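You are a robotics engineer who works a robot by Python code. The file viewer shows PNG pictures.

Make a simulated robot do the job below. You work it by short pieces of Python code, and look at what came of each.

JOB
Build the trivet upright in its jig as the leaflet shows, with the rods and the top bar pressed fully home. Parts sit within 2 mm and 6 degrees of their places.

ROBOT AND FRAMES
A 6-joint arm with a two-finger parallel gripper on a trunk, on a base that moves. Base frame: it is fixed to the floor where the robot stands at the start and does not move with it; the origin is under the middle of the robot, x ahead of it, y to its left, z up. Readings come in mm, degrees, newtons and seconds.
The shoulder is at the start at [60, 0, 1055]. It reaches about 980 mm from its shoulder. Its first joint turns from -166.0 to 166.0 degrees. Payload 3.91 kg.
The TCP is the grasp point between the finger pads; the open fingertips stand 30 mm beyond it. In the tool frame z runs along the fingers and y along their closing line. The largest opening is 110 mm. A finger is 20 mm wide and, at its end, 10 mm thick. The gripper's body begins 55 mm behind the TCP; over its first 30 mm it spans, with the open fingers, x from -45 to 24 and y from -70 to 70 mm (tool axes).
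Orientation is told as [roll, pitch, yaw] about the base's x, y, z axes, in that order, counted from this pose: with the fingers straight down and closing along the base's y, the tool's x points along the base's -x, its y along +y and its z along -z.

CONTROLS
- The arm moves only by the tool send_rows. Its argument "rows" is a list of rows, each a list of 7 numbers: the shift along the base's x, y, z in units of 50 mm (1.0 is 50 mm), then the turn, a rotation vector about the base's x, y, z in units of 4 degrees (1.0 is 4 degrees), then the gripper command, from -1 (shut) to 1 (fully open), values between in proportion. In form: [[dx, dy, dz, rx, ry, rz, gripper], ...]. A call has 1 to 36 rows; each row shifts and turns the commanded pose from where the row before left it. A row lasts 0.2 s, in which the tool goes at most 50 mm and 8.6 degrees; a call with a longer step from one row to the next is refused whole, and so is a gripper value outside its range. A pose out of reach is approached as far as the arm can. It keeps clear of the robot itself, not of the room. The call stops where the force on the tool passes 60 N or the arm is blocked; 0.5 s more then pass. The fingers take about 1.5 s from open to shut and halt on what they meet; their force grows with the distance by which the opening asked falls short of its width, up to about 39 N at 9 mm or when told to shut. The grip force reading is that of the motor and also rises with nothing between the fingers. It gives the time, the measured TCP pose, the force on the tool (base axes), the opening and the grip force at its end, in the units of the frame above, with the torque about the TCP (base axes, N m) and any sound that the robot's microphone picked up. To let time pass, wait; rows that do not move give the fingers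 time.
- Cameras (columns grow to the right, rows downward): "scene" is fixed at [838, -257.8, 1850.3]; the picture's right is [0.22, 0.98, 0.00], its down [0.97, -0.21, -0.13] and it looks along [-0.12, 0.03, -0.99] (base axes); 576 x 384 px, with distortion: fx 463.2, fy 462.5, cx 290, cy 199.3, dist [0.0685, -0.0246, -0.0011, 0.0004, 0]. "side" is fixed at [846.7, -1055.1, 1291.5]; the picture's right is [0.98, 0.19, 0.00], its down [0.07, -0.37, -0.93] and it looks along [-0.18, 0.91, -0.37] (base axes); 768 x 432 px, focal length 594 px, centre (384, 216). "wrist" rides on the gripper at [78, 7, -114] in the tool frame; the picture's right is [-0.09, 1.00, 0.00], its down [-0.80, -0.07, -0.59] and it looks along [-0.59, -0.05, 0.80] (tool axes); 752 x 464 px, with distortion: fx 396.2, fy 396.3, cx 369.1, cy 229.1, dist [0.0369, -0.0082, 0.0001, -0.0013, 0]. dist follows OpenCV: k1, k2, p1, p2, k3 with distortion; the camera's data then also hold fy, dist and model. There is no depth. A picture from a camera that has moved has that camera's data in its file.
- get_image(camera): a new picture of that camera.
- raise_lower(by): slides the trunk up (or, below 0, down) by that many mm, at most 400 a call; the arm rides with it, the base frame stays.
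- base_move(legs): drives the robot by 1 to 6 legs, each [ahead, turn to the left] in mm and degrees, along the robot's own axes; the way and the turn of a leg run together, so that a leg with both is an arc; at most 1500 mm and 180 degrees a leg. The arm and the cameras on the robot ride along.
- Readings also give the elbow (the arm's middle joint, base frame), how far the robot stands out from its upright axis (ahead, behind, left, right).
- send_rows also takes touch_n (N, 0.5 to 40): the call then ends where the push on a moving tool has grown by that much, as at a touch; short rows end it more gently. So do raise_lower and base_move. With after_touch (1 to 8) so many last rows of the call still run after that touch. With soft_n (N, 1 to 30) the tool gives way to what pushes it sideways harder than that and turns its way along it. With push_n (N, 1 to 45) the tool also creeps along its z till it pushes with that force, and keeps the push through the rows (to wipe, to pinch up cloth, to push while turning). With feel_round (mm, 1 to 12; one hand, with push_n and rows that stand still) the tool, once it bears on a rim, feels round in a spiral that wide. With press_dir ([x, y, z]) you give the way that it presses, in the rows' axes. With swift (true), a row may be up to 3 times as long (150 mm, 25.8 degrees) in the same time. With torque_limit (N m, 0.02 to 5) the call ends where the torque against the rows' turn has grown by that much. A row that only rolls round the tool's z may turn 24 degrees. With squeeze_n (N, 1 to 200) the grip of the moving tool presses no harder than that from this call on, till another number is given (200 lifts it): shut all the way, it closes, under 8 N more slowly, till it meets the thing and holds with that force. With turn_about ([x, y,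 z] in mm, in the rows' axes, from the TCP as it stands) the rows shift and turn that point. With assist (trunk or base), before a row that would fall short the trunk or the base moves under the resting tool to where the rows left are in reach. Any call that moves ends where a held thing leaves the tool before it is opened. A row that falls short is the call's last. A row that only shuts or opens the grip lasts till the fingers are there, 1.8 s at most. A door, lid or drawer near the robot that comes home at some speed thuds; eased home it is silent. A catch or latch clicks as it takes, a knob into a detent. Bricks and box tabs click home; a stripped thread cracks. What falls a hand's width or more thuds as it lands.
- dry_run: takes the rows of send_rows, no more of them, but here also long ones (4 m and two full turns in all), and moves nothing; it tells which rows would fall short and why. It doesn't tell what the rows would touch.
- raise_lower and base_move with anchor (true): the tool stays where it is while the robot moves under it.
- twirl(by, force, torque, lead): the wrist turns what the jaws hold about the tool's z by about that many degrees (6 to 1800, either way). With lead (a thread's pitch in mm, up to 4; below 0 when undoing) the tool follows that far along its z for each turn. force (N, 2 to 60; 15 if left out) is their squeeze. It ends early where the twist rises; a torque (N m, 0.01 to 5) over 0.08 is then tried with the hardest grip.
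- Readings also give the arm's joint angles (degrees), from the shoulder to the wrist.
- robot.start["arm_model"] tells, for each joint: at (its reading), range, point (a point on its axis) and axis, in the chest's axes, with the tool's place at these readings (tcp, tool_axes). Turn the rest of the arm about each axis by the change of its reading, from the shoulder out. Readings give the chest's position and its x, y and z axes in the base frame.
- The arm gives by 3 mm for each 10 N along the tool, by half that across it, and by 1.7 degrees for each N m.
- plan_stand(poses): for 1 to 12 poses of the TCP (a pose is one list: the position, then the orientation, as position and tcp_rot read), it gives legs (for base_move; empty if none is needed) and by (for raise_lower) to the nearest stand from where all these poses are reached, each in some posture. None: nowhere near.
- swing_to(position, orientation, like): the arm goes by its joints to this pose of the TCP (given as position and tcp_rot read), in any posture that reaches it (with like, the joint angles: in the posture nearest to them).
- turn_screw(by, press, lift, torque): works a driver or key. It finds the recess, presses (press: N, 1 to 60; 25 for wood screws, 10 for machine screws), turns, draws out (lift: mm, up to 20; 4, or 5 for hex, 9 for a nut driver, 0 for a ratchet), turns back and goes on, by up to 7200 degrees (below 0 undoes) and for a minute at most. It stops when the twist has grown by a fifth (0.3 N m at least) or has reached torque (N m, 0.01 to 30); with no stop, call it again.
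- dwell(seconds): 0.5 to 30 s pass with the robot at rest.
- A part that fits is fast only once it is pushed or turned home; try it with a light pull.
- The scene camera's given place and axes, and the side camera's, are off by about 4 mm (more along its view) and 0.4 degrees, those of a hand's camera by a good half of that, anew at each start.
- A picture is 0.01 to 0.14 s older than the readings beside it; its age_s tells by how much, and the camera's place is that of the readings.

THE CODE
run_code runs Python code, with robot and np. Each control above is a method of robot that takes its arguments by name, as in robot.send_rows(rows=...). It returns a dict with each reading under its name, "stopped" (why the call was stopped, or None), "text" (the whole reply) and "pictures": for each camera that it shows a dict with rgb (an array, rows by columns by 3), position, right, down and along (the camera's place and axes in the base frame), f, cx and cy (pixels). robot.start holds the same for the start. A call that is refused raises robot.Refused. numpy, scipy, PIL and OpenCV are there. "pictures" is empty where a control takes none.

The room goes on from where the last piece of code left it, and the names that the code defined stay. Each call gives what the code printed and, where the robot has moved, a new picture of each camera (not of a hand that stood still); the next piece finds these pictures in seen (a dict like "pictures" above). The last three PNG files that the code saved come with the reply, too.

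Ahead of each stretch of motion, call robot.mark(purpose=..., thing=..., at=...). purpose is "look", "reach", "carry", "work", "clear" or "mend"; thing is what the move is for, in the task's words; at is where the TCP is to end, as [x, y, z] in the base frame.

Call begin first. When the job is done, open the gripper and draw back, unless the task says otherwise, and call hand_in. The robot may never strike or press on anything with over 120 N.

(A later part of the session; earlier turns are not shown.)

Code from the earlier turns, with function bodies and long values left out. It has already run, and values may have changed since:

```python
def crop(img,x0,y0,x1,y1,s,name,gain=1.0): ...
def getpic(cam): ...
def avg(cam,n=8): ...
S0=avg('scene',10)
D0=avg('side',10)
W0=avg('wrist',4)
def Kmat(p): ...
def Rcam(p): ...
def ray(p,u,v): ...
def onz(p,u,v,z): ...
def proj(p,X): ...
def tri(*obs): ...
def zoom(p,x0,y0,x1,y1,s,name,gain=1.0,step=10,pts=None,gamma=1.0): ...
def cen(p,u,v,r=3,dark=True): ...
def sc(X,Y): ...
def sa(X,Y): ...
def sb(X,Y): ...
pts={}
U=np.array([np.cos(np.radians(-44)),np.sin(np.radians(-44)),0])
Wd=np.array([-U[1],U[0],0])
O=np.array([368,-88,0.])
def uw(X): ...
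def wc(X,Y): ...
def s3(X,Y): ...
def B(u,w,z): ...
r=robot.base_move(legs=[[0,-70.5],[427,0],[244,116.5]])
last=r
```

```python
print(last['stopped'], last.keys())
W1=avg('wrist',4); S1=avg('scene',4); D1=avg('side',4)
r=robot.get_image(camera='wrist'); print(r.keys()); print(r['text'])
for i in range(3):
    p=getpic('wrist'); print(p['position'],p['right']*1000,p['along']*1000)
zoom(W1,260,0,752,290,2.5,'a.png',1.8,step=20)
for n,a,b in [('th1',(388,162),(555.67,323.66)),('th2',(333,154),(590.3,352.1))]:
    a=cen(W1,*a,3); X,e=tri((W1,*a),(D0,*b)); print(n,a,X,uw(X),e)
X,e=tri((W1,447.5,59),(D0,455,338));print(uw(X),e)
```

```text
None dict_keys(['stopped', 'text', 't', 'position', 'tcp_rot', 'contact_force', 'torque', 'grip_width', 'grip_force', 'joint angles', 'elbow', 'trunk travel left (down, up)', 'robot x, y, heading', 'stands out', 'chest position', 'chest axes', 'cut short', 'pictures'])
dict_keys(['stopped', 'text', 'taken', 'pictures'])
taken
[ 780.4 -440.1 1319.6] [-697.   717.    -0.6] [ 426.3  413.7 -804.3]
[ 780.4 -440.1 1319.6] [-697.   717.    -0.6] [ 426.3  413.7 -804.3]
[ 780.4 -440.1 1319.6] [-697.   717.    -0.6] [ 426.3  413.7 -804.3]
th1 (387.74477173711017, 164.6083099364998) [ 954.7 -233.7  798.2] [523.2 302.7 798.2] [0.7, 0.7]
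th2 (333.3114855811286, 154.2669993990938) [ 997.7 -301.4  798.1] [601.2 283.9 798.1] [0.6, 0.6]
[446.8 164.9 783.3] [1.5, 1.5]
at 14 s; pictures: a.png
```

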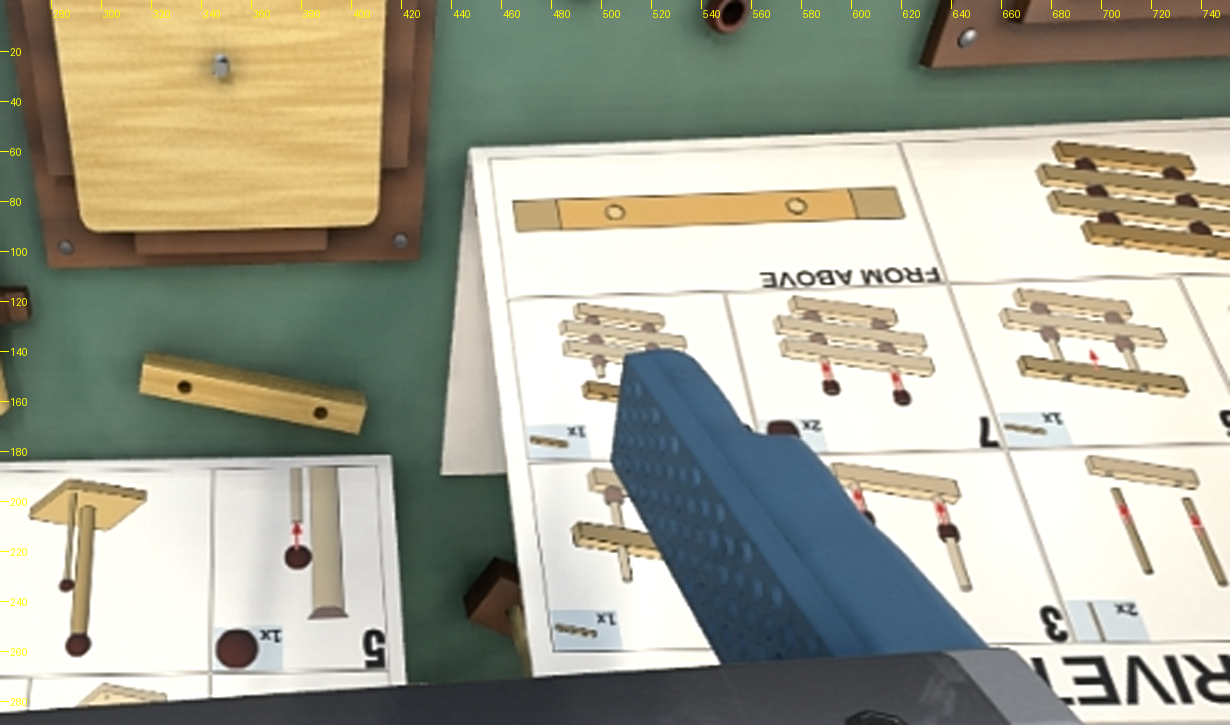

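```python
from scipy.spatial.transform import Rotation as Rot, Slerp
from scipy.optimize import least_squares
R0=np.diag([-1.,1,-1])
def Rrpy(rpy): return Rot.from_euler('xyz',rpy,degrees=True).as_matrix()@R0
def rpy(R): return Rot.from_matrix(R@R0).as_euler('xyz',degrees=True)
def RT(yaw,tilt=0): return Rrpy([0,0,yaw])@Rot.from_euler('y',tilt,degrees=True).as_matrix()
def pose(r): return np.array(r['position'],float),Rrpy(r['tcp_rot'])
def gcmd(wd): return float(np.clip(wd/55.-1,-1,1))
def path(start,wps,vmax=42,amax=14,blend=40,wmax=7.5):
    # wps: list of (pos,R); corners rounded; eased timing
    Ps=np.array([start[0]]+[w[0] for w in wps]);Rs=Rot.from_matrix([start[1]]+[w[1] for w in wps])
    seg=[max(np.linalg.norm(Ps[i+1]-Ps[i]),np.degrees((Rs[i+1]*Rs[i].inv()).magnitude())*vmax/wmax,1e-3) for i in range(len(wps))]
    s=np.r_[0,np.cumsum(seg)];L=s[-1];sl=Slerp(s,Rs)
    def lin(t): return np.array([np.interp(t,s,Ps[:,k]) for k in range(3)])
    def at(t):
        for i in range(1,len(s)-1):
            b=min(blend,seg[i-1]/2,seg[i]/2)
            if abs(t-s[i])<b:
                q=(t-s[i]+b)/(2*b); return (1-q)**2*lin(s[i]-b)+2*q*(1-q)*Ps[i]+q*q*lin(s[i]+b)
        return lin(t)
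    n=1
    while True:
        v=np.array([min(vmax,amax*(i+1),amax*(n-i)*0.7) for i in range(n)])
        if v.sum()>=L: break
        n+=1
    ts=np.minimum(np.cumsum(v*L/v.sum()),L)
    return [(at(t),sl(t).as_matrix()) for t in ts]
def torows(start,ps,g):
    rows=[];p0,Rp=start
    for i,(p,R) in enumerate(ps):
        gi=g[i] if hasattr(g,'__len__') else g
        rows.append([*map(float,(p-p0)/50),*map(float,Rot.from_matrix(R@Rp.T).as_rotvec(degrees=True)/4),float(gi)]);p0,Rp=p,R
    return rows
def shoulder(r): return np.array(r['chest position'])+60*np.array(r['chest axes'][0])
def armpts(p,R,sh):
    wr=p-205*R[:,2];d=wr-sh;rr=np.hypot(d[0],d[1]);e=np.array([d[0],d[1],0])/rr;D=np.linalg.norm(d)
    c=np.clip((372**2+D*D-402**2)/(2*372*D),-1,1)
    al=np.arctan2(-d[2],rr)+np.arccos(c)+np.radians(5.8)
    f=-e*np.cos(al)+np.array([0,0,np.sin(al)])
    out=[('fore',wr+f*t,38) for t in range(0,370,8)]+[('wrist',p-t*R[:,2],42) for t in range(95,210,8)]
    out+=[('body',p+R@np.array([x,y,z]),0) for x in(-45,-10,24) for y in(-70,-35,0,35,70) for z in(-55,-75,-95)]
    out+=[('cam',p+R@np.array([84,7,-122]),22)]+[('fing',p+R@np.array([x,y,z]),0) for x in(-10,10) for y in(-30,30) for z in (30,0,-30)]
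    return out,D
def dboard(X,u0,u1,w0,w1,z0=781,z1=1046):
    q=uw(X);a=np.array([w0,z0]);b=np.array([w1,z1]);t=np.clip((q[1:]-a)@(b-a)/((b-a)@(b-a)),0,1)
    return np.hypot(np.linalg.norm(q[1:]-a-t*(b-a)),max(u0-q[0],q[0]-u1,0))-3
WALL=560
def clear(ps,sh=None,held=[]):
    sh=shoulder(last) if sh is None else sh; res={};Ds=[]
    for i,(p,R) in enumerate(ps):
        A,D=armpts(p,R,sh);Ds.append(D)
        A+=[('held',p+R@np.array(h,float),0) for h in held]
        for n,X,rad in A:
            for o,d in (('leaf1',dboard(X,22,450,166,319)),('leaf2',dboard(X,480,910,342,495)),('wall',WALL-uw(X)[1])):
                k=(o,n)
                if d-rad<res.get(k,(70,))[0]: res[k]=(round(d-rad),i)
    print('reach',round(min(Ds)),round(max(Ds)),res)
cmd=pose(last); G=1.0; LOG=[]
def short(r):
    print('t',r['t'],'uw',uw(np.array(r['position'])),'rot',r['tcp_rot'],'F',r['contact_force'],'T',r['torque'],'grip',r['grip_width'],r['grip_force'],'stop',r['stopped'],'trunk',r['trunk travel left (down, up)'][1],{k:r[k] for k in r if k not in robot.start and k!='pictures'})
def run(ps,g=None,**kw):
    global cmd,last,G
    g=G if g is None else g
    rows=torows(cmd,ps,g)
    for i in range(0,len(rows),36):
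        last=robot.send_rows(rows=rows[i:i+36],**kw)
        if last['stopped']: break
    G=rows[-1][6]; short(last)
    if last['stopped'] or 'push_n' in kw or 'soft_n' in kw: cmd=pose(last)
    else:
        cmd=ps[-1]; m=pose(last); print('  err',uw(m[0])-uw(cmd[0]),Rot.from_matrix(m[1]@cmd[1].T).as_rotvec(degrees=True).round(2).tolist())
    LOG.append((cmd,{k:v for k,v in last.items() if k!='pictures'}))
    return last
def go(wps,g=None,vmax=42,amax=14,blend=40,**kw): return run(path(cmd,wps,vmax,amax,blend),g,**kw)
def mark(pu,th,at): robot.mark(purpose=pu,thing=th,at=[round(float(a),1) for a in at])
RU=RT(-44)
wps=[(B(385,435,1130),RU),(B(395,450,975),RU)]
ps=path(cmd,wps);clear(ps);print(len(ps))
print(robot.dry_run(rows=torows(cmd,ps,gcmd(36)))['text'])
for n,X,R in [('L1',B(162,406,812),RU),('L2',B(207,483,812),RU),('r1',B(357,473,865),RU),('r2',B(397,451,865),RU),('top',B(562,293,812),RT(-57.5)),('b6',B(296,398,812),RT(46,15)),('b6',B(296,398,812),RT(46,-15))]:
    print(n,uw(X-205*R[:,2]));clear([(X,R)])
```

```text
reach 495 679 {('leaf1', 'fing'): (68, 10), ('wall', 'body'): (40, 18), ('leaf1', 'body'): (57, 16), ('leaf2', 'body'): (37, 18), ('leaf2', 'wrist'): (54, 18), ('wall', 'wrist'): (68, 18)}
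19
every row is in reach
L1 [ 162.  406. 1017.]
reach 647 647 {('leaf1', 'fore'): (15, 0), ('leaf1', 'wrist'): (46, 0)}
L2 [ 207.  483. 1017.]
reach 717 717 {('wall', 'fore'): (39, 0), ('leaf1', 'fore'): (48, 0), ('wall', 'wrist'): (35, 0), ('wall', 'body'): (7, 0), ('wall', 'cam'): (48, 0), ('wall', 'fing'): (47, 0)}
r1 [ 357.  473. 1070.]
reach 704 704 {('wall', 'fore'): (49, 0), ('wall', 'wrist'): (45, 0), ('wall', 'body'): (17, 0), ('wall', 'cam'): (58, 0), ('wall', 'fing'): (57, 0)}
r2 [ 397.  451. 1070.]
reach 690 690 {('leaf2', 'fore'): (56, 0), ('leaf1', 'fore'): (68, 0), ('leaf2', 'wrist'): (38, 0), ('wall', 'wrist'): (67, 0), ('leaf2', 'body'): (35, 0), ('wall', 'body'): (39, 0)}
top [ 562.  293. 1017.]
reach 618 618 {('leaf1', 'fore'): (68, 0), ('leaf2', 'wrist'): (60, 0), ('leaf1', 'wrist'): (67, 0), ('leaf2', 'body'): (19, 0), ('leaf1', 'body'): (69, 0), ('leaf1', 'cam'): (40, 0), ('leaf2', 'fing'): (15, 0)}
b6 [ 296.   451.1 1010. ]
reach 688 688 {('leaf1', 'fore'): (35, 0), ('wall', 'wrist'): (66, 0), ('leaf1', 'cam'): (48, 0)}
b6 [ 296.   344.9 1010. ]
reach 586 586 {('leaf1', 'fore'): (-31, 0), ('leaf1', 'wrist'): (-6, 0), ('leaf1', 'cam'): (15, 0)}
at 14 s; pictures: scene, wrist, side
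```

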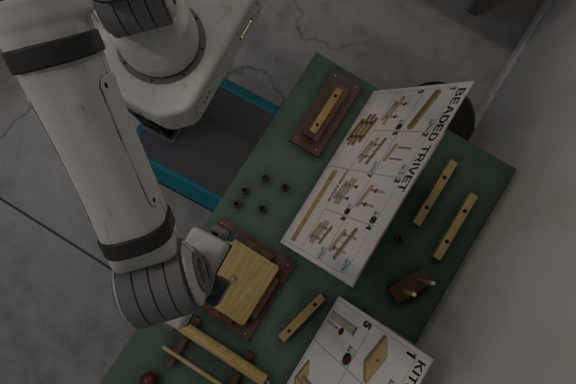

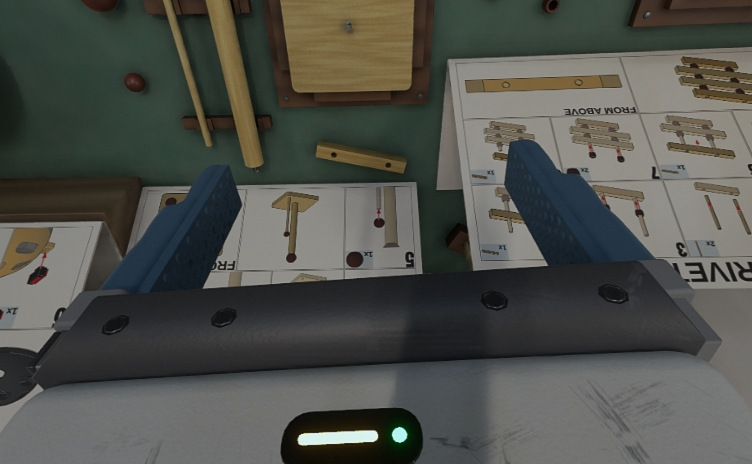

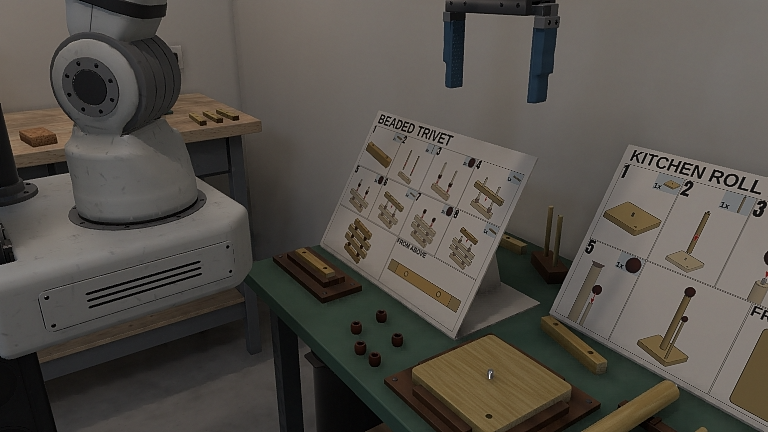

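```python
mark('reach','first rod',B(396,450,870))
wps=[(B(390,440,1150),RU),(B(395,450,1000),RU)]
clear(path(cmd,wps,blend=60))
go(wps,gcmd(40),blend=60)
def snap(n=3):
    p=avg('wrist',n);p['tcp']=pose(last);p['cmd']=cmd;p['gw']=last['grip_width'];p['r']={k:v for k,v in last.items() if k!='pictures'};WS.append(p);return p
WS=[]
W2=snap();D2=avg('side',4)
zoom(W2,100,0,652,300,2.2,'a.png',2,step=20)
print(last['text'])
```

```text
reach 495 682 {('wall', 'body'): (40, 18), ('wall', 'wrist'): (68, 18), ('leaf1', 'body'): (59, 18), ('leaf2', 'body'): (39, 18), ('leaf2', 'wrist'): (63, 18)}
t 18.5 uw [ 396.5  450.7 1000.6] rot [-0.2, 0.3, -44.0] F [-0.3, -0.3, 0.1] T [-0.01, 0.0, 0.02] grip 39.9 0.0 stop None trunk 2.0 {"joints allow a turn about the tool's z of": [90.0, -250.0]}
  err [1.5 0.7 0.6] [0.06, 0.35, 0.0]
t: 18.5
position: [966.3, -39.2, 1000.6]
tcp_rot: [-0.2, 0.3, -44.0]
contact_force: [-0.3, -0.3, 0.1]
torque: [-0.01, 0.0, 0.02]
grip_width: 39.9
grip_force: 0.0
joint angles: [16.1, 55.5, 0.0, 68.1, 0.3, 56.6, 77.2]
elbow: [693.6, -217.8, 1376.4]
joints allow a turn about the tool's z of: [90.0, -250.0]
trunk travel left (down, up): [-608.0, 2.0]
robot x, y, heading: [358.4, -457.4, 49.2]
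stands out: [771.0, 260.0, 263.0, 263.0]
chest position: [359.6, -458.6, 1183.0]
chest axes: [[0.6505, 0.7595, -0.0002], [-0.7595, 0.6505, 0.0], [0.0002, 0.0002, 1.0]]
at 18 s; pictures: scene, wrist, side, a.png
```

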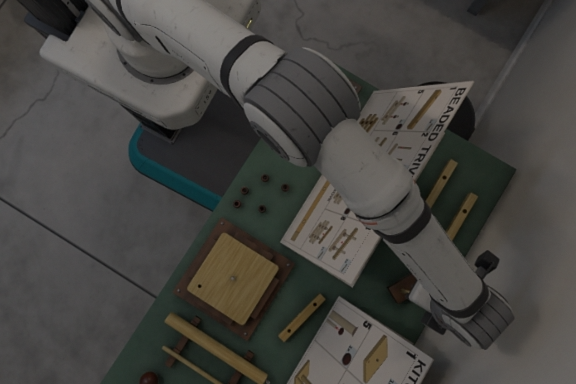

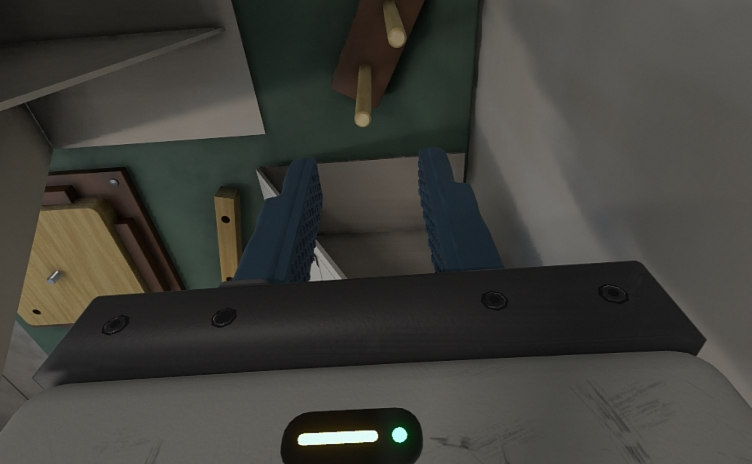

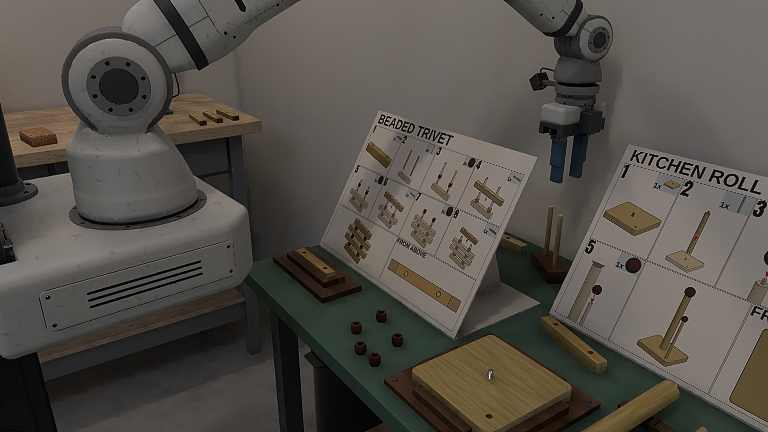

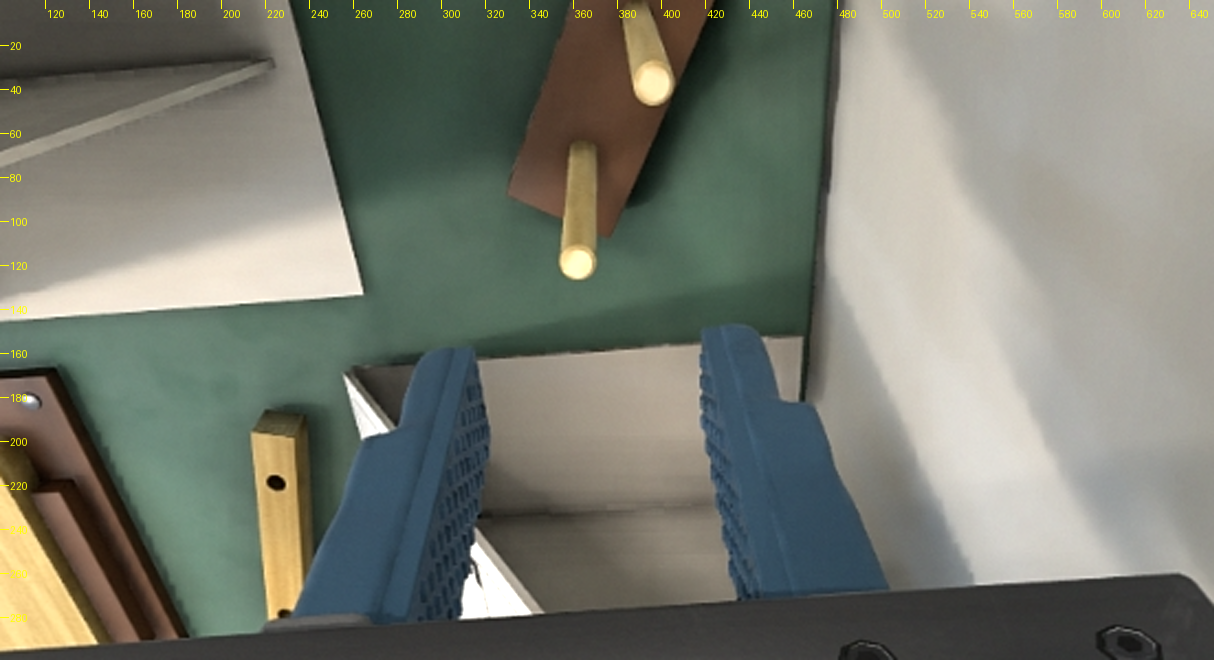

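```python
W0['tcp']=pose(robot.start); W1['tcp']=(np.array([836.2,-385.9,1203.5]),Rrpy([-0.1,-0.1,49.1]))
for p in (W0,W1,W2):
    t,R=p['tcp'];print((R.T@(p['position']-t)).round(2).tolist(),Rot.from_matrix(R.T@Rcam(p)).as_euler('zyx',degrees=True).round(2).tolist())
zoom(W2,340,10,420,140,8,'a.png',1.6)
zoom(W2,270,135,480,215,6,'b.png',3)
zoom(D2,520,130,610,280,7,'c.png',2.5)
def w2(X,Y): return (100+X/2.2-.5,Y/2.2-.5)
for n,a,b in [('r1',w2(654,83),(550.7,206)),('r2',w2(577,262),(560,214.5)),('th1',cen(W2,*w2(276,483),5),(555.67,323.66)),('foot',w2(363,294),sb(361,679))]:
    X,e=tri((W2,*a),(D0,*b));print(n,a,uw(X),e)
X,e=tri((W2,*cen(W2,*w2(276,483),5)),(W1,387.74,164.6));print(uw(X),e)
print('table back edge',uw(onz(W2,*w2(833,10),780)),uw(onz(W2,*w2(807,390),780)))
print('skirt',[uw(onz(W2,*w2(841,10),z)) for z in (0,80)],[uw(onz(W2,*w2(816,300),z)) for z in (0,80)])
print('strut',uw(onz(W2,*w2(273,64),782)))
def tool(p,X): return p['tcp'][1].T@(X-p['tcp'][0])
def ontool(p,u,v,ax,val):
    o,r=ray(p,u,v);o=tool(p,o);r=p['tcp'][1].T@r;return o+r*(val-o[ax])/r[ax]
print([ontool(W2,*a,2,-55) for a in [(95,296),(641,261)]],[ontool(W2,*a,0,22) for a in [(32,379),(706,340)]])
```

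```text
[78.29, 7.14, -114.9] [96.39, -36.32, 3.83]
[77.3, 6.49, -116.25] [96.09, -36.2, 3.55]
[78.47, 6.83, -113.32] [96.31, -36.36, 3.72]
r1 (396.77272727272725, 37.22727272727273) [359.2 467.5 904.6] [0.6, 0.6]
r2 (361.77272727272725, 118.59090909090908) [397.5 446.7 905.1] [0.7, 0.7]
th1 (225.0643146371566, 218.98392566628257) [524.8 300.2 800. ] [0.9, 0.9]
foot (264.5, 133.13636363636363) [448.9 353.5 783. ] [0.5, 0.5]
[523.  300.4 801.5] [0.1, 0.1]
table back edge [366.1 532.8 780. ] [509.1 532.7 780. ]
skirt [array([477.8, 716.4,   0. ]), array([466.4, 697.8,  80. ])] [array([816.6, 711.4,   0. ]), array([780.8, 693.2,  80. ])]
strut [365.5 343.  782. ]
[array([ 23.5, -54.4, -55. ]), array([ 23.2,  54.4, -55. ])] [array([ 22. , -55.8, -72.7]), array([ 22. ,  55.2, -72.5])]
at 18 s; pictures: a.png, b.png, c.png
```

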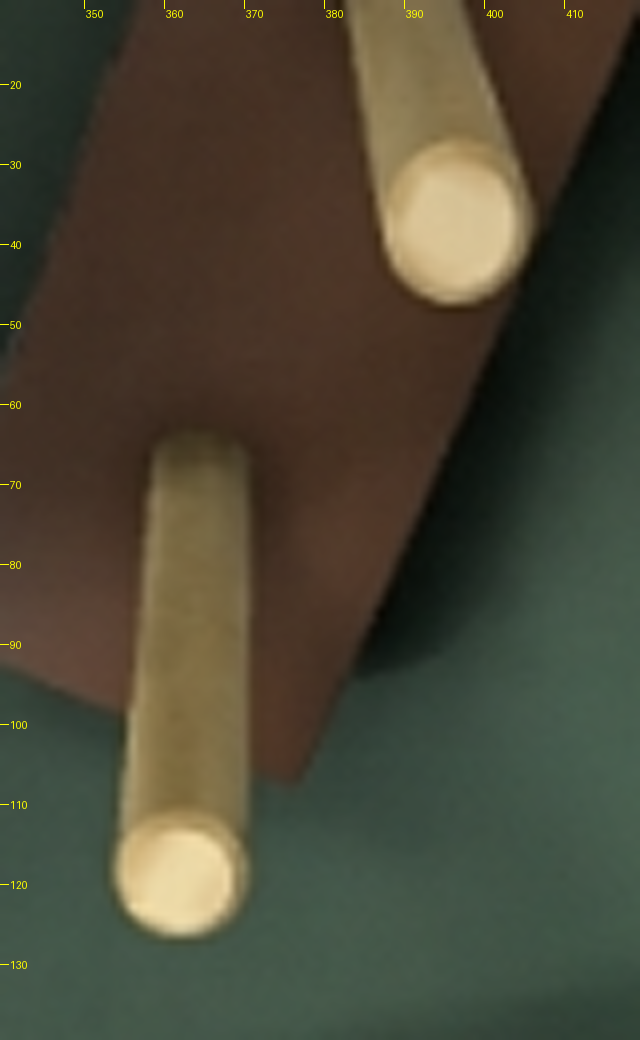

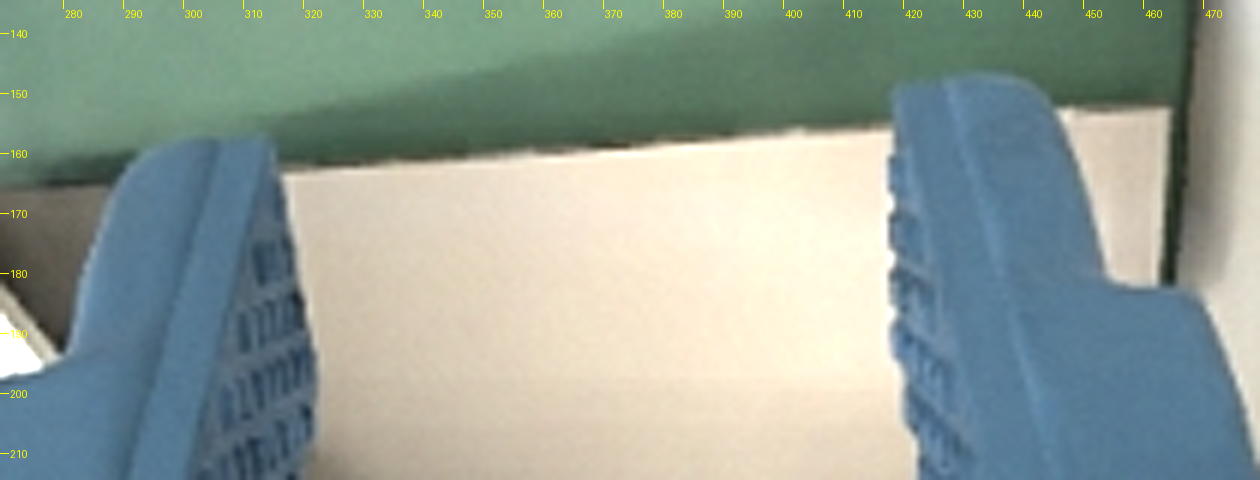

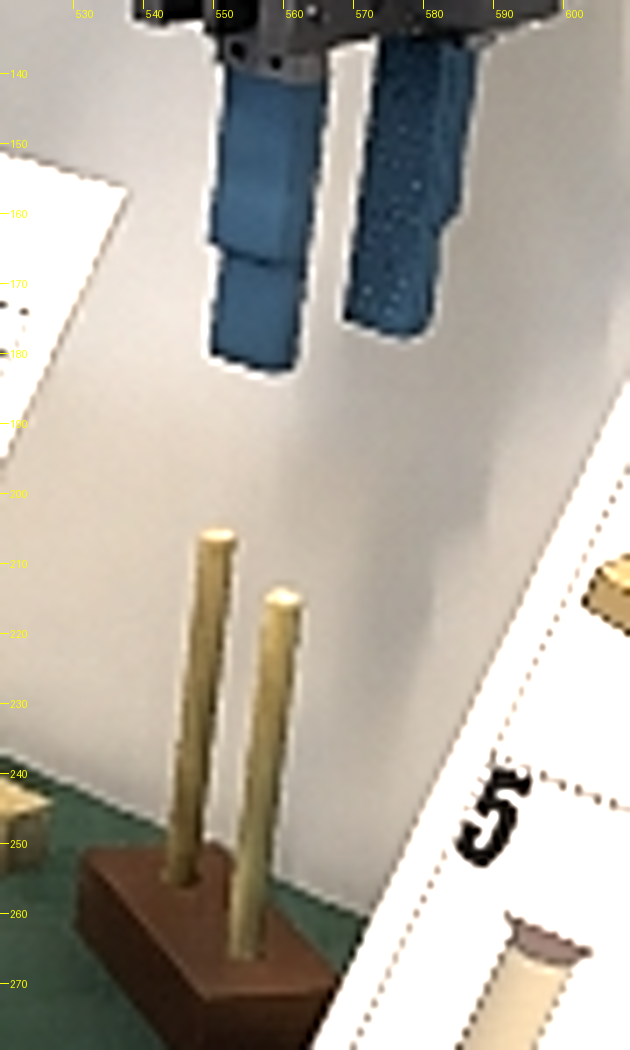

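```python
M0=(np.array([78.,7,-114.2]),Rot.from_euler('zyx',[96.27,-36.3,3.7],degrees=True).as_matrix())
def camof(M,tcp=(np.zeros(3),np.eye(3)),p=None):
    q=dict(p if p is not None else W0);t,R=tcp;Rc=R@M[1]
    q['position']=t+R@M[0];q['right'],q['down'],q['along']=Rc.T;q['tcp']=tcp;return q
C=camof(M0)
def fc(g): return [[x,s*g/2,30] for s in(-1,1) for x in (10,-10)]
print(proj(C,fc(40)),proj(C,fc(110)))
zoom(W0,190,150,260,220,10,'a.png',2,pts=proj(C,fc(110)))
zoom(W1,490,130,560,200,10,'b.png',2,pts=proj(C,fc(110)))
zoom(W2,290,135,450,215,8,'c.png',3,pts=proj(C,fc(40)))
```

```text
[[316.3 155.3]
 [324.2 198. ]
 [417.2 147.1]
 [418.  190.9]] [[229.4 162. ]
 [243.4 204. ]
 [508.2 139.4]
 [502.3 184.4]]
at 18 s; pictures: a.png, b.png, c.png
```

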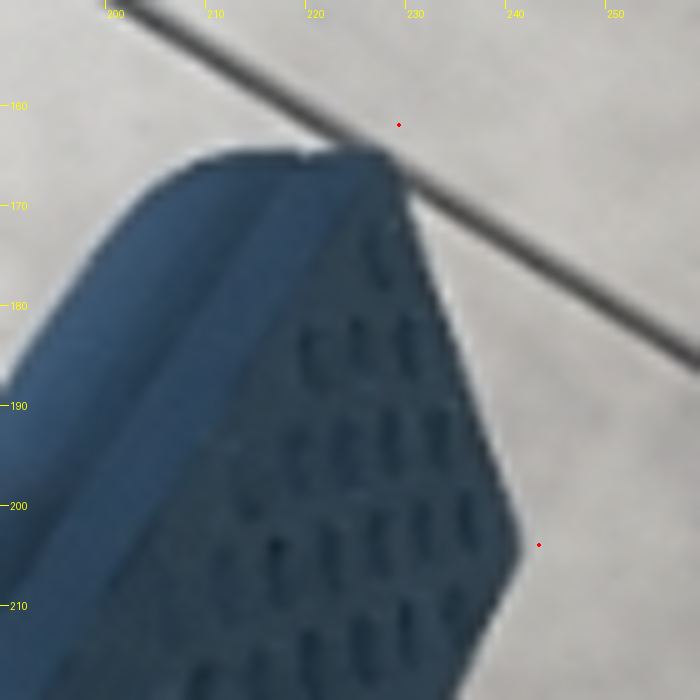

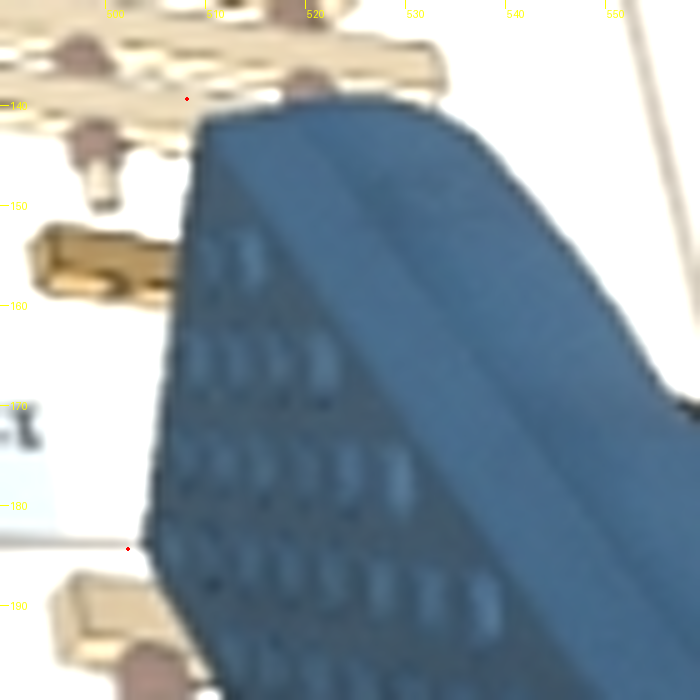

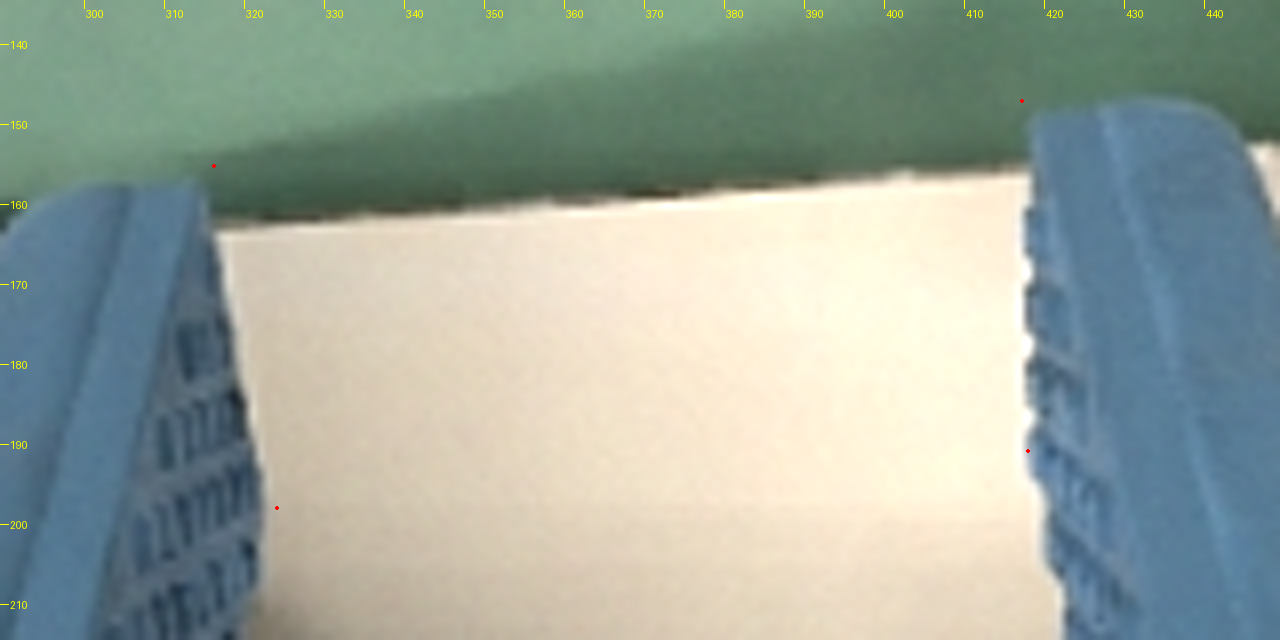

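```python
def best(p):
    t,R=p['tcp'];R2=Rcam(p)@M0[1].T;t2=p['position']-R2@M0[0]
    return (t+t2)/2,Rot.from_matrix([R,R2]).mean().as_matrix()
M1=(M0[0]+np.array([.3,0,0]),M0[1])
def cam(p): return camof(M1,best(p),p)
c=cam(W2);print(uw(c['tcp'][0]),rpy(c['tcp'][1]).round(2).tolist())
top,e=tri((c,361.9,118.8),(D0,560,214.8));print(uw(top),e)
bot,e=tri((c,364.2,69.8),(D0,554.6,265.8));print(uw(bot),e)
top1,e=tri((c,396.6,37.3),(D0,550.7,206.2));print(uw(top1),e, uw(onz(D0,545.5,255.3,bot[2])))
cmd=(cmd[0]+0.6*(c['tcp'][0]-cmd[0]),cmd[1])
tgt=np.array([top[0],top[1],884.])
go([(tgt,RU)],gcmd(26),vmax=30,amax=10)
W3=snap();c=cam(W3);print(uw(c['tcp'][0]),rpy(c['tcp'][1]).round(2).tolist())
C=camof(M1)
zoom(W3,280,20,470,290,4,'a.png',2,pts=proj(C,[[0,0,z] for z in range(-20,101,10)]))
```

```text
[ 396.3  450.6 1000.2] [-0.2, 0.27, -44.01]
[397.7 446.8 904.6] [0.5, 0.5]
[398.3 447.  804.7] [1.0, 1.0]
[359.2 467.5 904.2] [0.6, 0.6] [359.6 468.8 804.7]
t 20.2 uw [395.6 447.3 883.2] rot [0.1, -0.1, -44.1] F [-0.1, 0.0, 0.3] T [-0.03, -0.02, -0.02] grip 25.7 0.2 stop None trunk 2.0 {"joints allow a turn about the tool's z of": [90.0, -250.0]}
  err [-2.1  0.6 -0.8] [0.0, -0.14, -0.1]
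[396.4 447.3 883.6] [0.07, -0.13, -44.02]
at 20 s; pictures: scene, wrist, side, a.png
```

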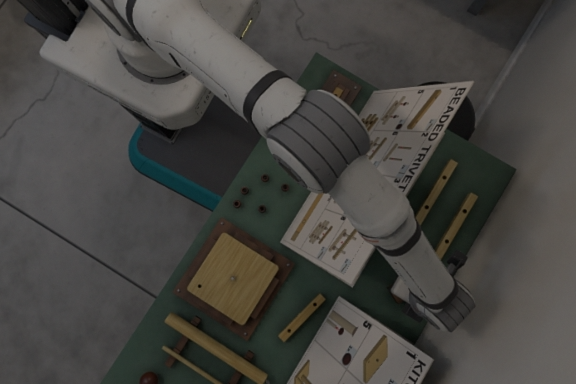

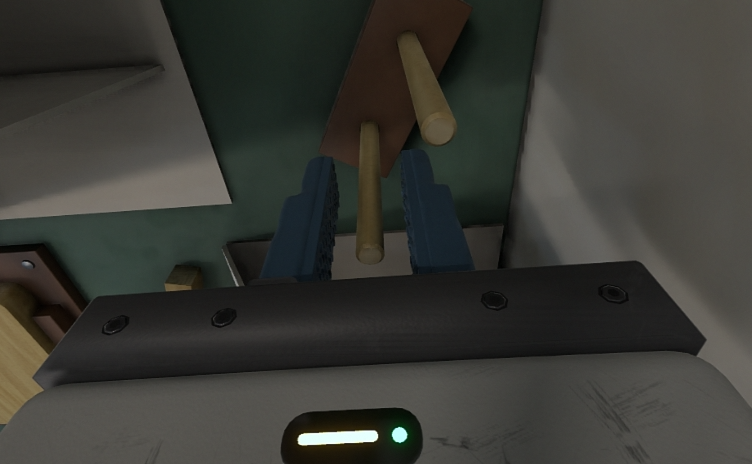

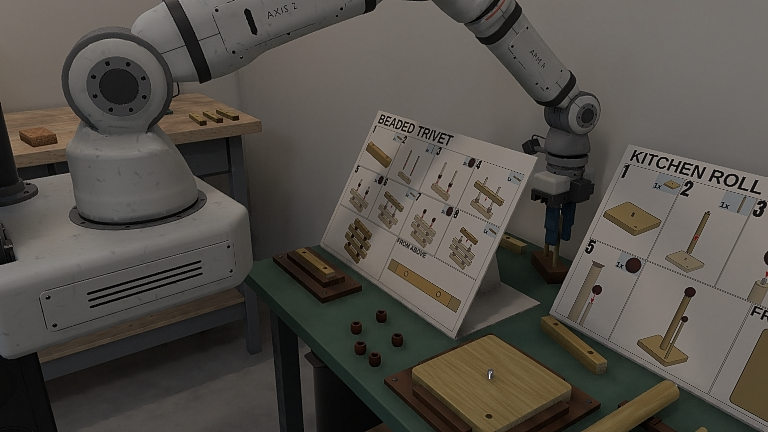

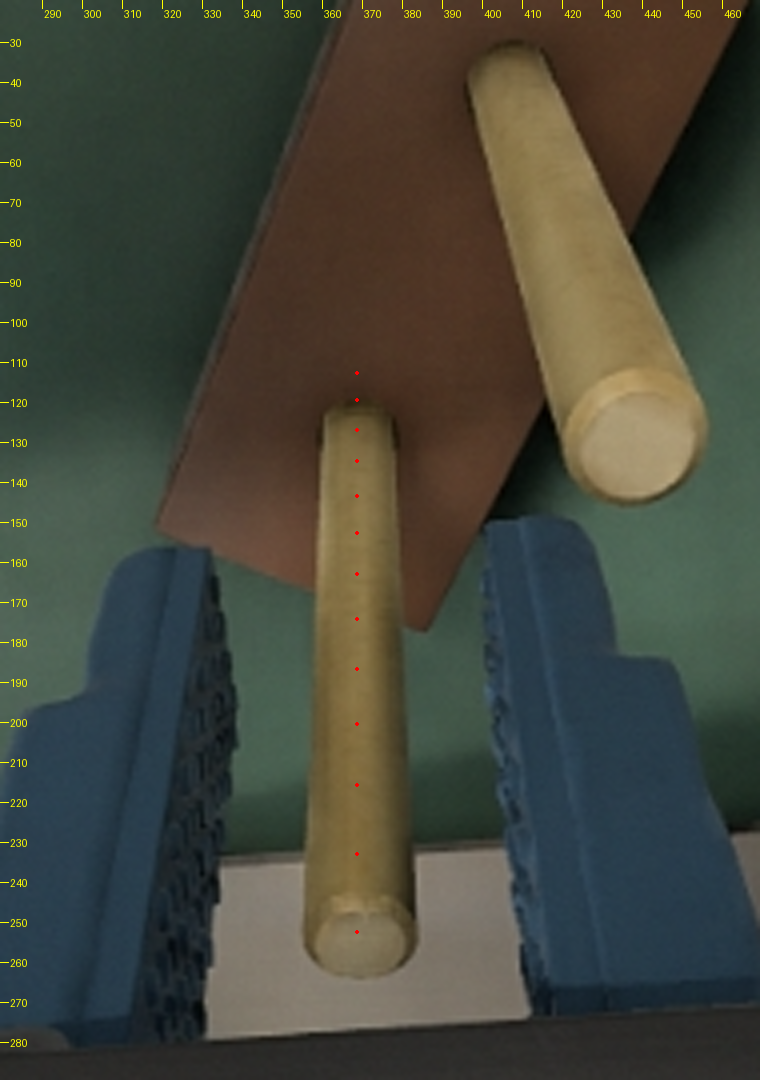

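```python
def grip(g,n=1,**kw):
    return run([cmd]*n,g,**kw)
grip(-1)
JH=[B(92,97,810),B(172,97,810)]
mark('carry','first rod',JH[1]+[0,0,83])
p=cmd[0]
wps=[(p+[0,0,60],RU),(B(385,425,1195),RU),(B(260,230,1195),RU),(B(180,110,1060),RU),(JH[1]+[0,0,150],RU)]
ps=path(cmd,wps,blend=50,amax=10);clear(ps,held=[[0,0,102],[0,0,70]]);print(len(ps),[uw(q[0]) for q in ps[:5]])
print(robot.dry_run(rows=torows(cmd,ps,-1))['text'])
W4=snap()
zoom(W4,280,20,470,290,4,'a.png',2,pts=proj(C,[[0,0,z] for z in range(-20,101,10)]))
```

```text
t 20.9 uw [395.6 447.5 883. ] rot [0.1, -0.2, -44.1] F [0.9, -0.2, 0.8] T [0.01, -0.01, 0.02] grip 8.0 39.0 stop None trunk 2.0 {'mean force': [0.22, 0.31, 0.12], "joints allow a turn about the tool's z of": [90.0, -250.0]}
  err [-2.   0.8 -1. ] [-0.07, -0.21, -0.1]
reach 319 681 {('leaf2', 'fore'): (68, 0), ('leaf2', 'wrist'): (38, 0), ('leaf2', 'body'): (34, 0), ('wall', 'body'): (43, 0), ('leaf2', 'fing'): (69, 1), ('leaf1', 'body'): (52, 3), ('leaf1', 'held'): (47, 11)}
25 [array([397.7, 446.8, 893.6]), array([397.7, 446.8, 912.8]), array([397.3, 446.2, 941.6]), array([395.9, 443.6, 979.9]), array([ 393.8,  440.2, 1020. ])]
every row is in reach
at 21 s; pictures: scene, wrist, side, a.png
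```

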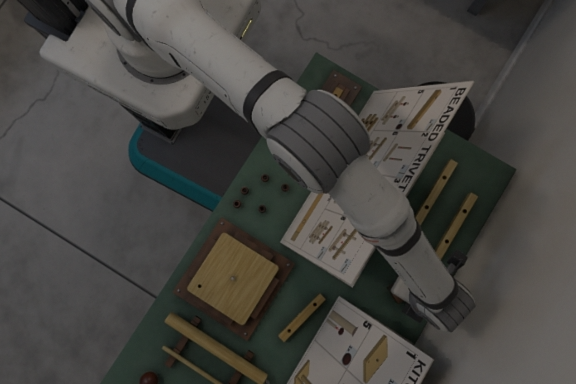

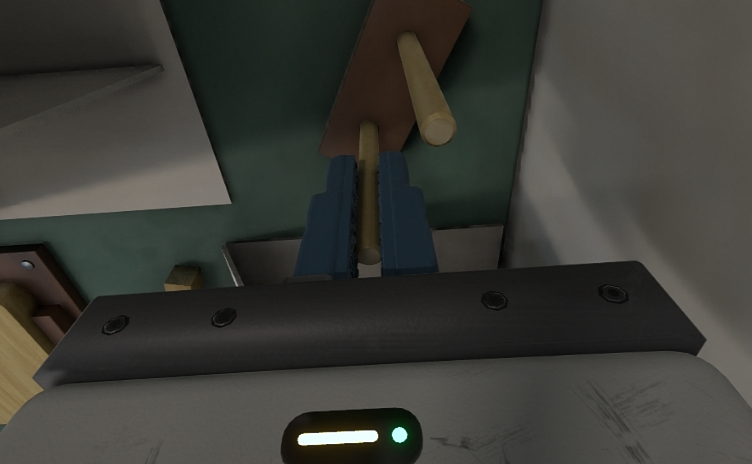

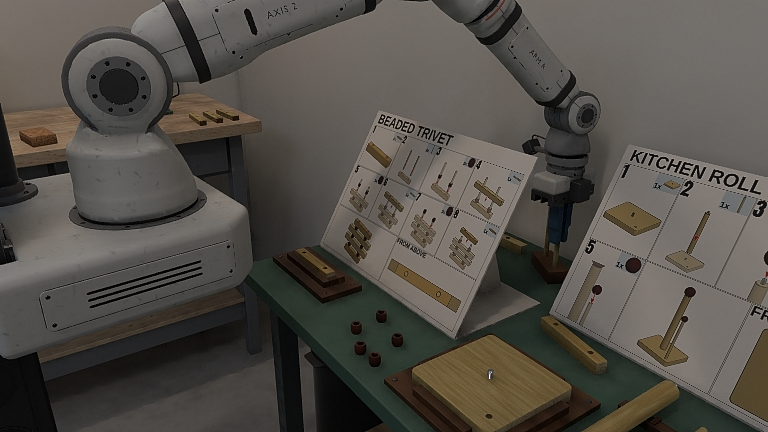

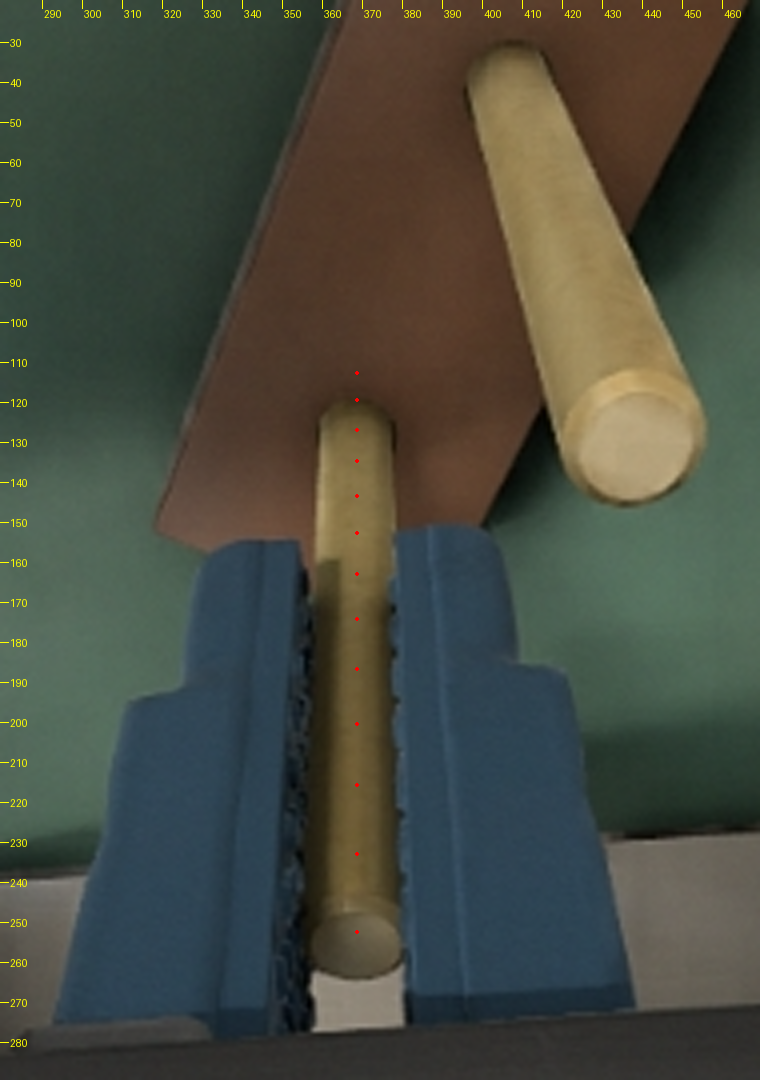

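```python
ps=path(cmd,wps,blend=50,amax=7)
run(ps)
W5=snap();D5=avg('side',4);c5=cam(W5);print(uw(c5['tcp'][0]),rpy(c5['tcp'][1]).round(2).tolist())
zoom(W5,300,0,440,180,6,'a.png',1.6,pts=np.r_[proj(C,[[0,0,z] for z in range(-20,101,10)]),proj(c5,JH)])
zoom(D5,270,120,370,300,6,'b.png',2)
```

```text
t 26.7 uw [171.5  97.4 959.5] rot [0.0, 0.1, -44.1] F [-0.3, 0.6, -0.5] T [0.03, -0.03, 0.0] grip 7.9 38.9 stop None trunk 2.0 {"joints allow a turn about the tool's z of": [70.0, -270.0]}
  err [-0.5  0.4 -0.5] [0.07, 0.07, -0.1]
[171.9  97.7 959.6] [-0.07, 0.15, -44.07]
at 27 s; pictures: scene, wrist, side, a.png, b.png
```

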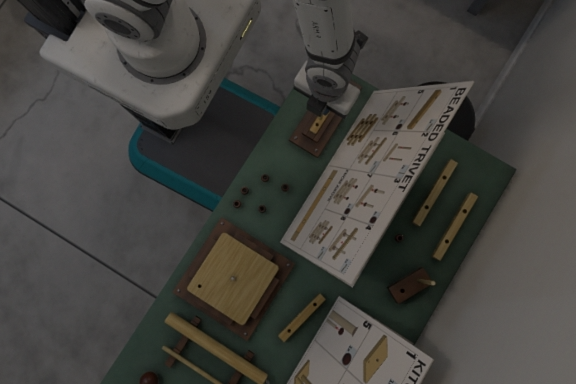

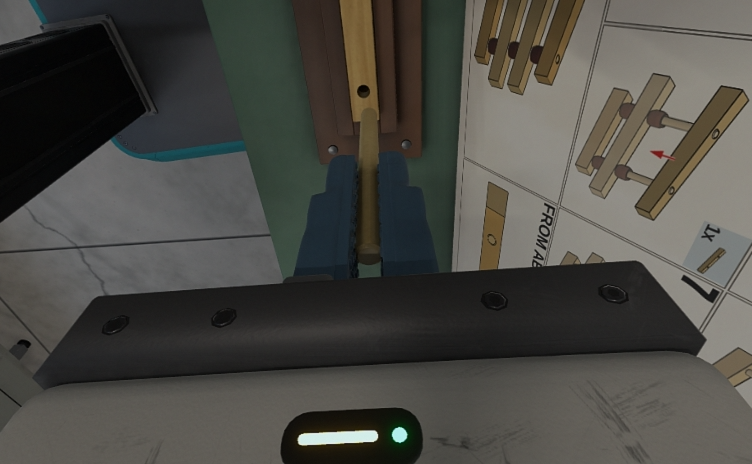

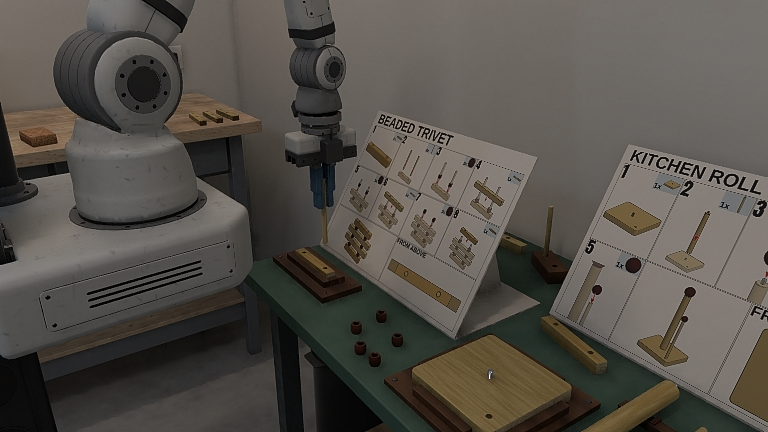

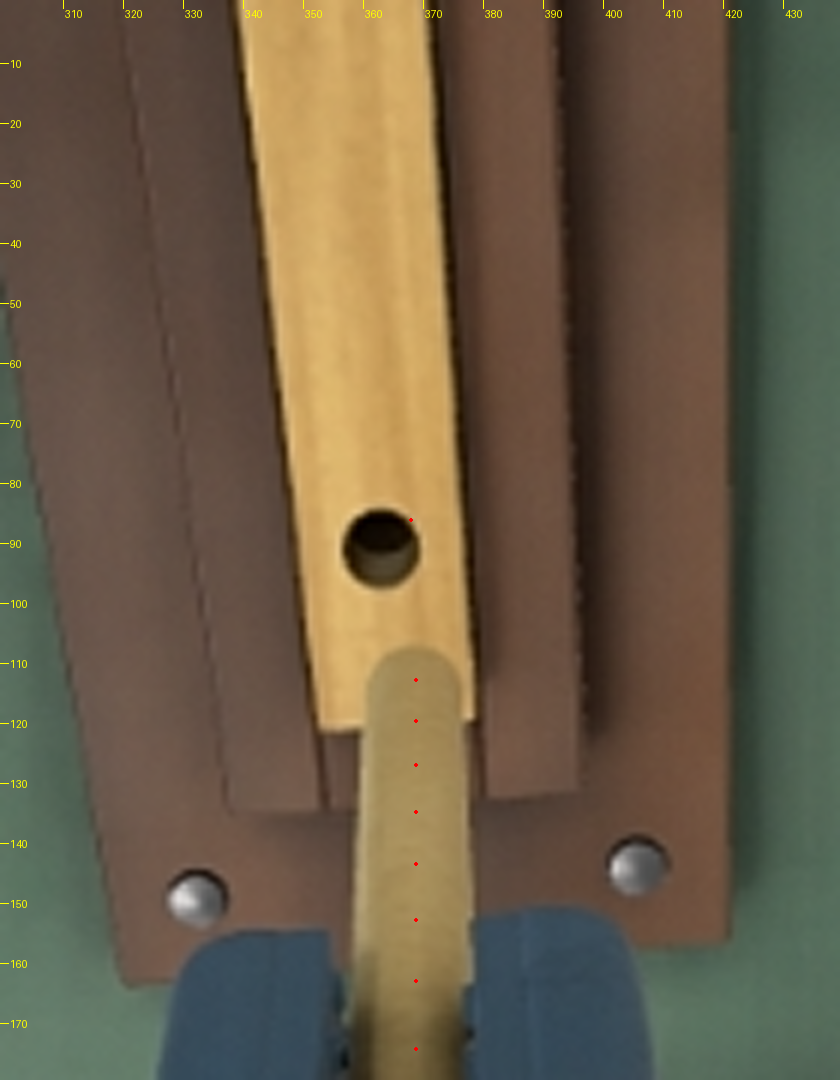

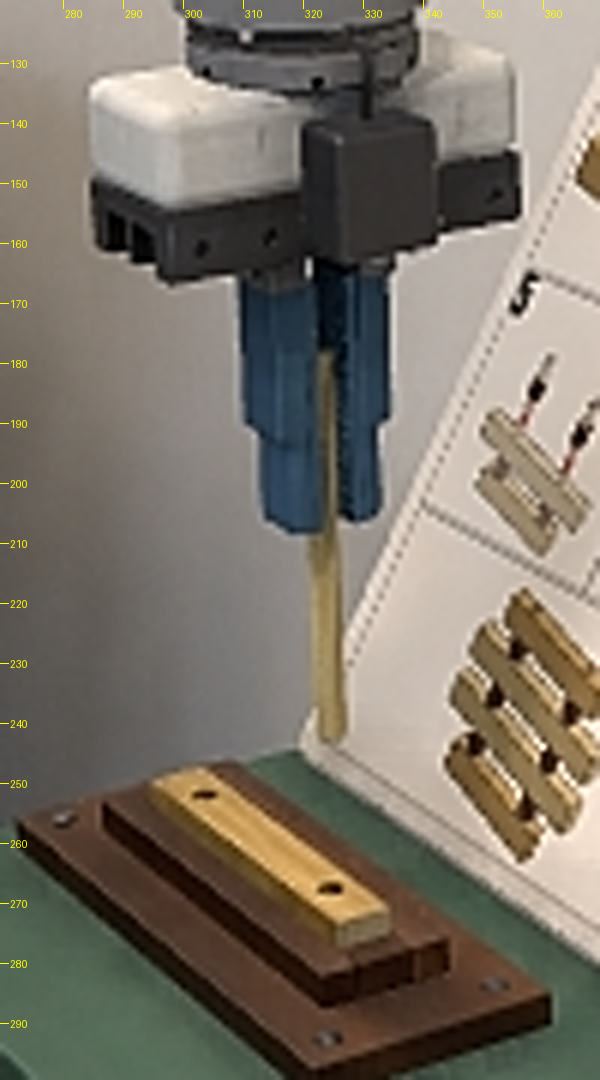

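```python
h,e=tri((c5,363.0,90.9),(D0,324.76,267.62));print(uw(h),e)
tip,e=tri((c5,368.4,114.9),(D0,324.9,242.3));print(uw(tip),e,tool(c5,tip))
print([uw(tri((c5,*a),(D0,*b))[0]) for a,b in [((332.5,149.3),(324.1,292.5)),((405.7,143.6),(351.9,283.5))]])
# bar direction
a=(onz(c5,338.7,0,h[2])+onz(c5,370.7,0,h[2]))/2; print(uw(a),np.degrees(np.arctan2(*(h-a)[1::-1])), np.linalg.norm(onz(c5,338.7,0,h[2])-onz(c5,370.7,0,h[2])))
d=h-tip+[0,0,5]
go([(cmd[0]+d,RU)],vmax=20,amax=8)
W6=snap();D6=avg('side',4);c6=cam(W6);print(uw(c6['tcp'][0]),rpy(c6['tcp'][1]).round(2).tolist())
zoom(W6,330,70,410,160,10,'a.png',1.6,pts=np.r_[[proj(c6,h)],[[368.4,114.9]]])
zoom(D6,295,230,355,290,12,'b.png',2)
```

```text
[175.1  94.3 810.5] [1.0, 1.0]
[173.5  97.9 858.7] [0.7, 0.7] [ -1.8   0.3 100.9]
[array([222.8,  65.4, 791.1]), array([223. , 121.6, 791.2])]
[123.3  93.8 810.5] -43.407734569786776 18.386693141596588
t 28.1 uw [171.6  94.5 917.8] rot [-0.1, 0.1, -44.1] F [0.7, 0.5, 0.3] T [-0.02, 0.0, 0.03] grip 7.9 39.0 stop None trunk 2.0 {"joints allow a turn about the tool's z of": [80.0, -290.0]}
  err [-2.   1.1  1. ] [-0.0, 0.14, -0.1]
[172.7  94.9 917.8] [-0.06, 0.08, -44.14]
at 28 s; pictures: scene, wrist, side, a.png, b.png
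```

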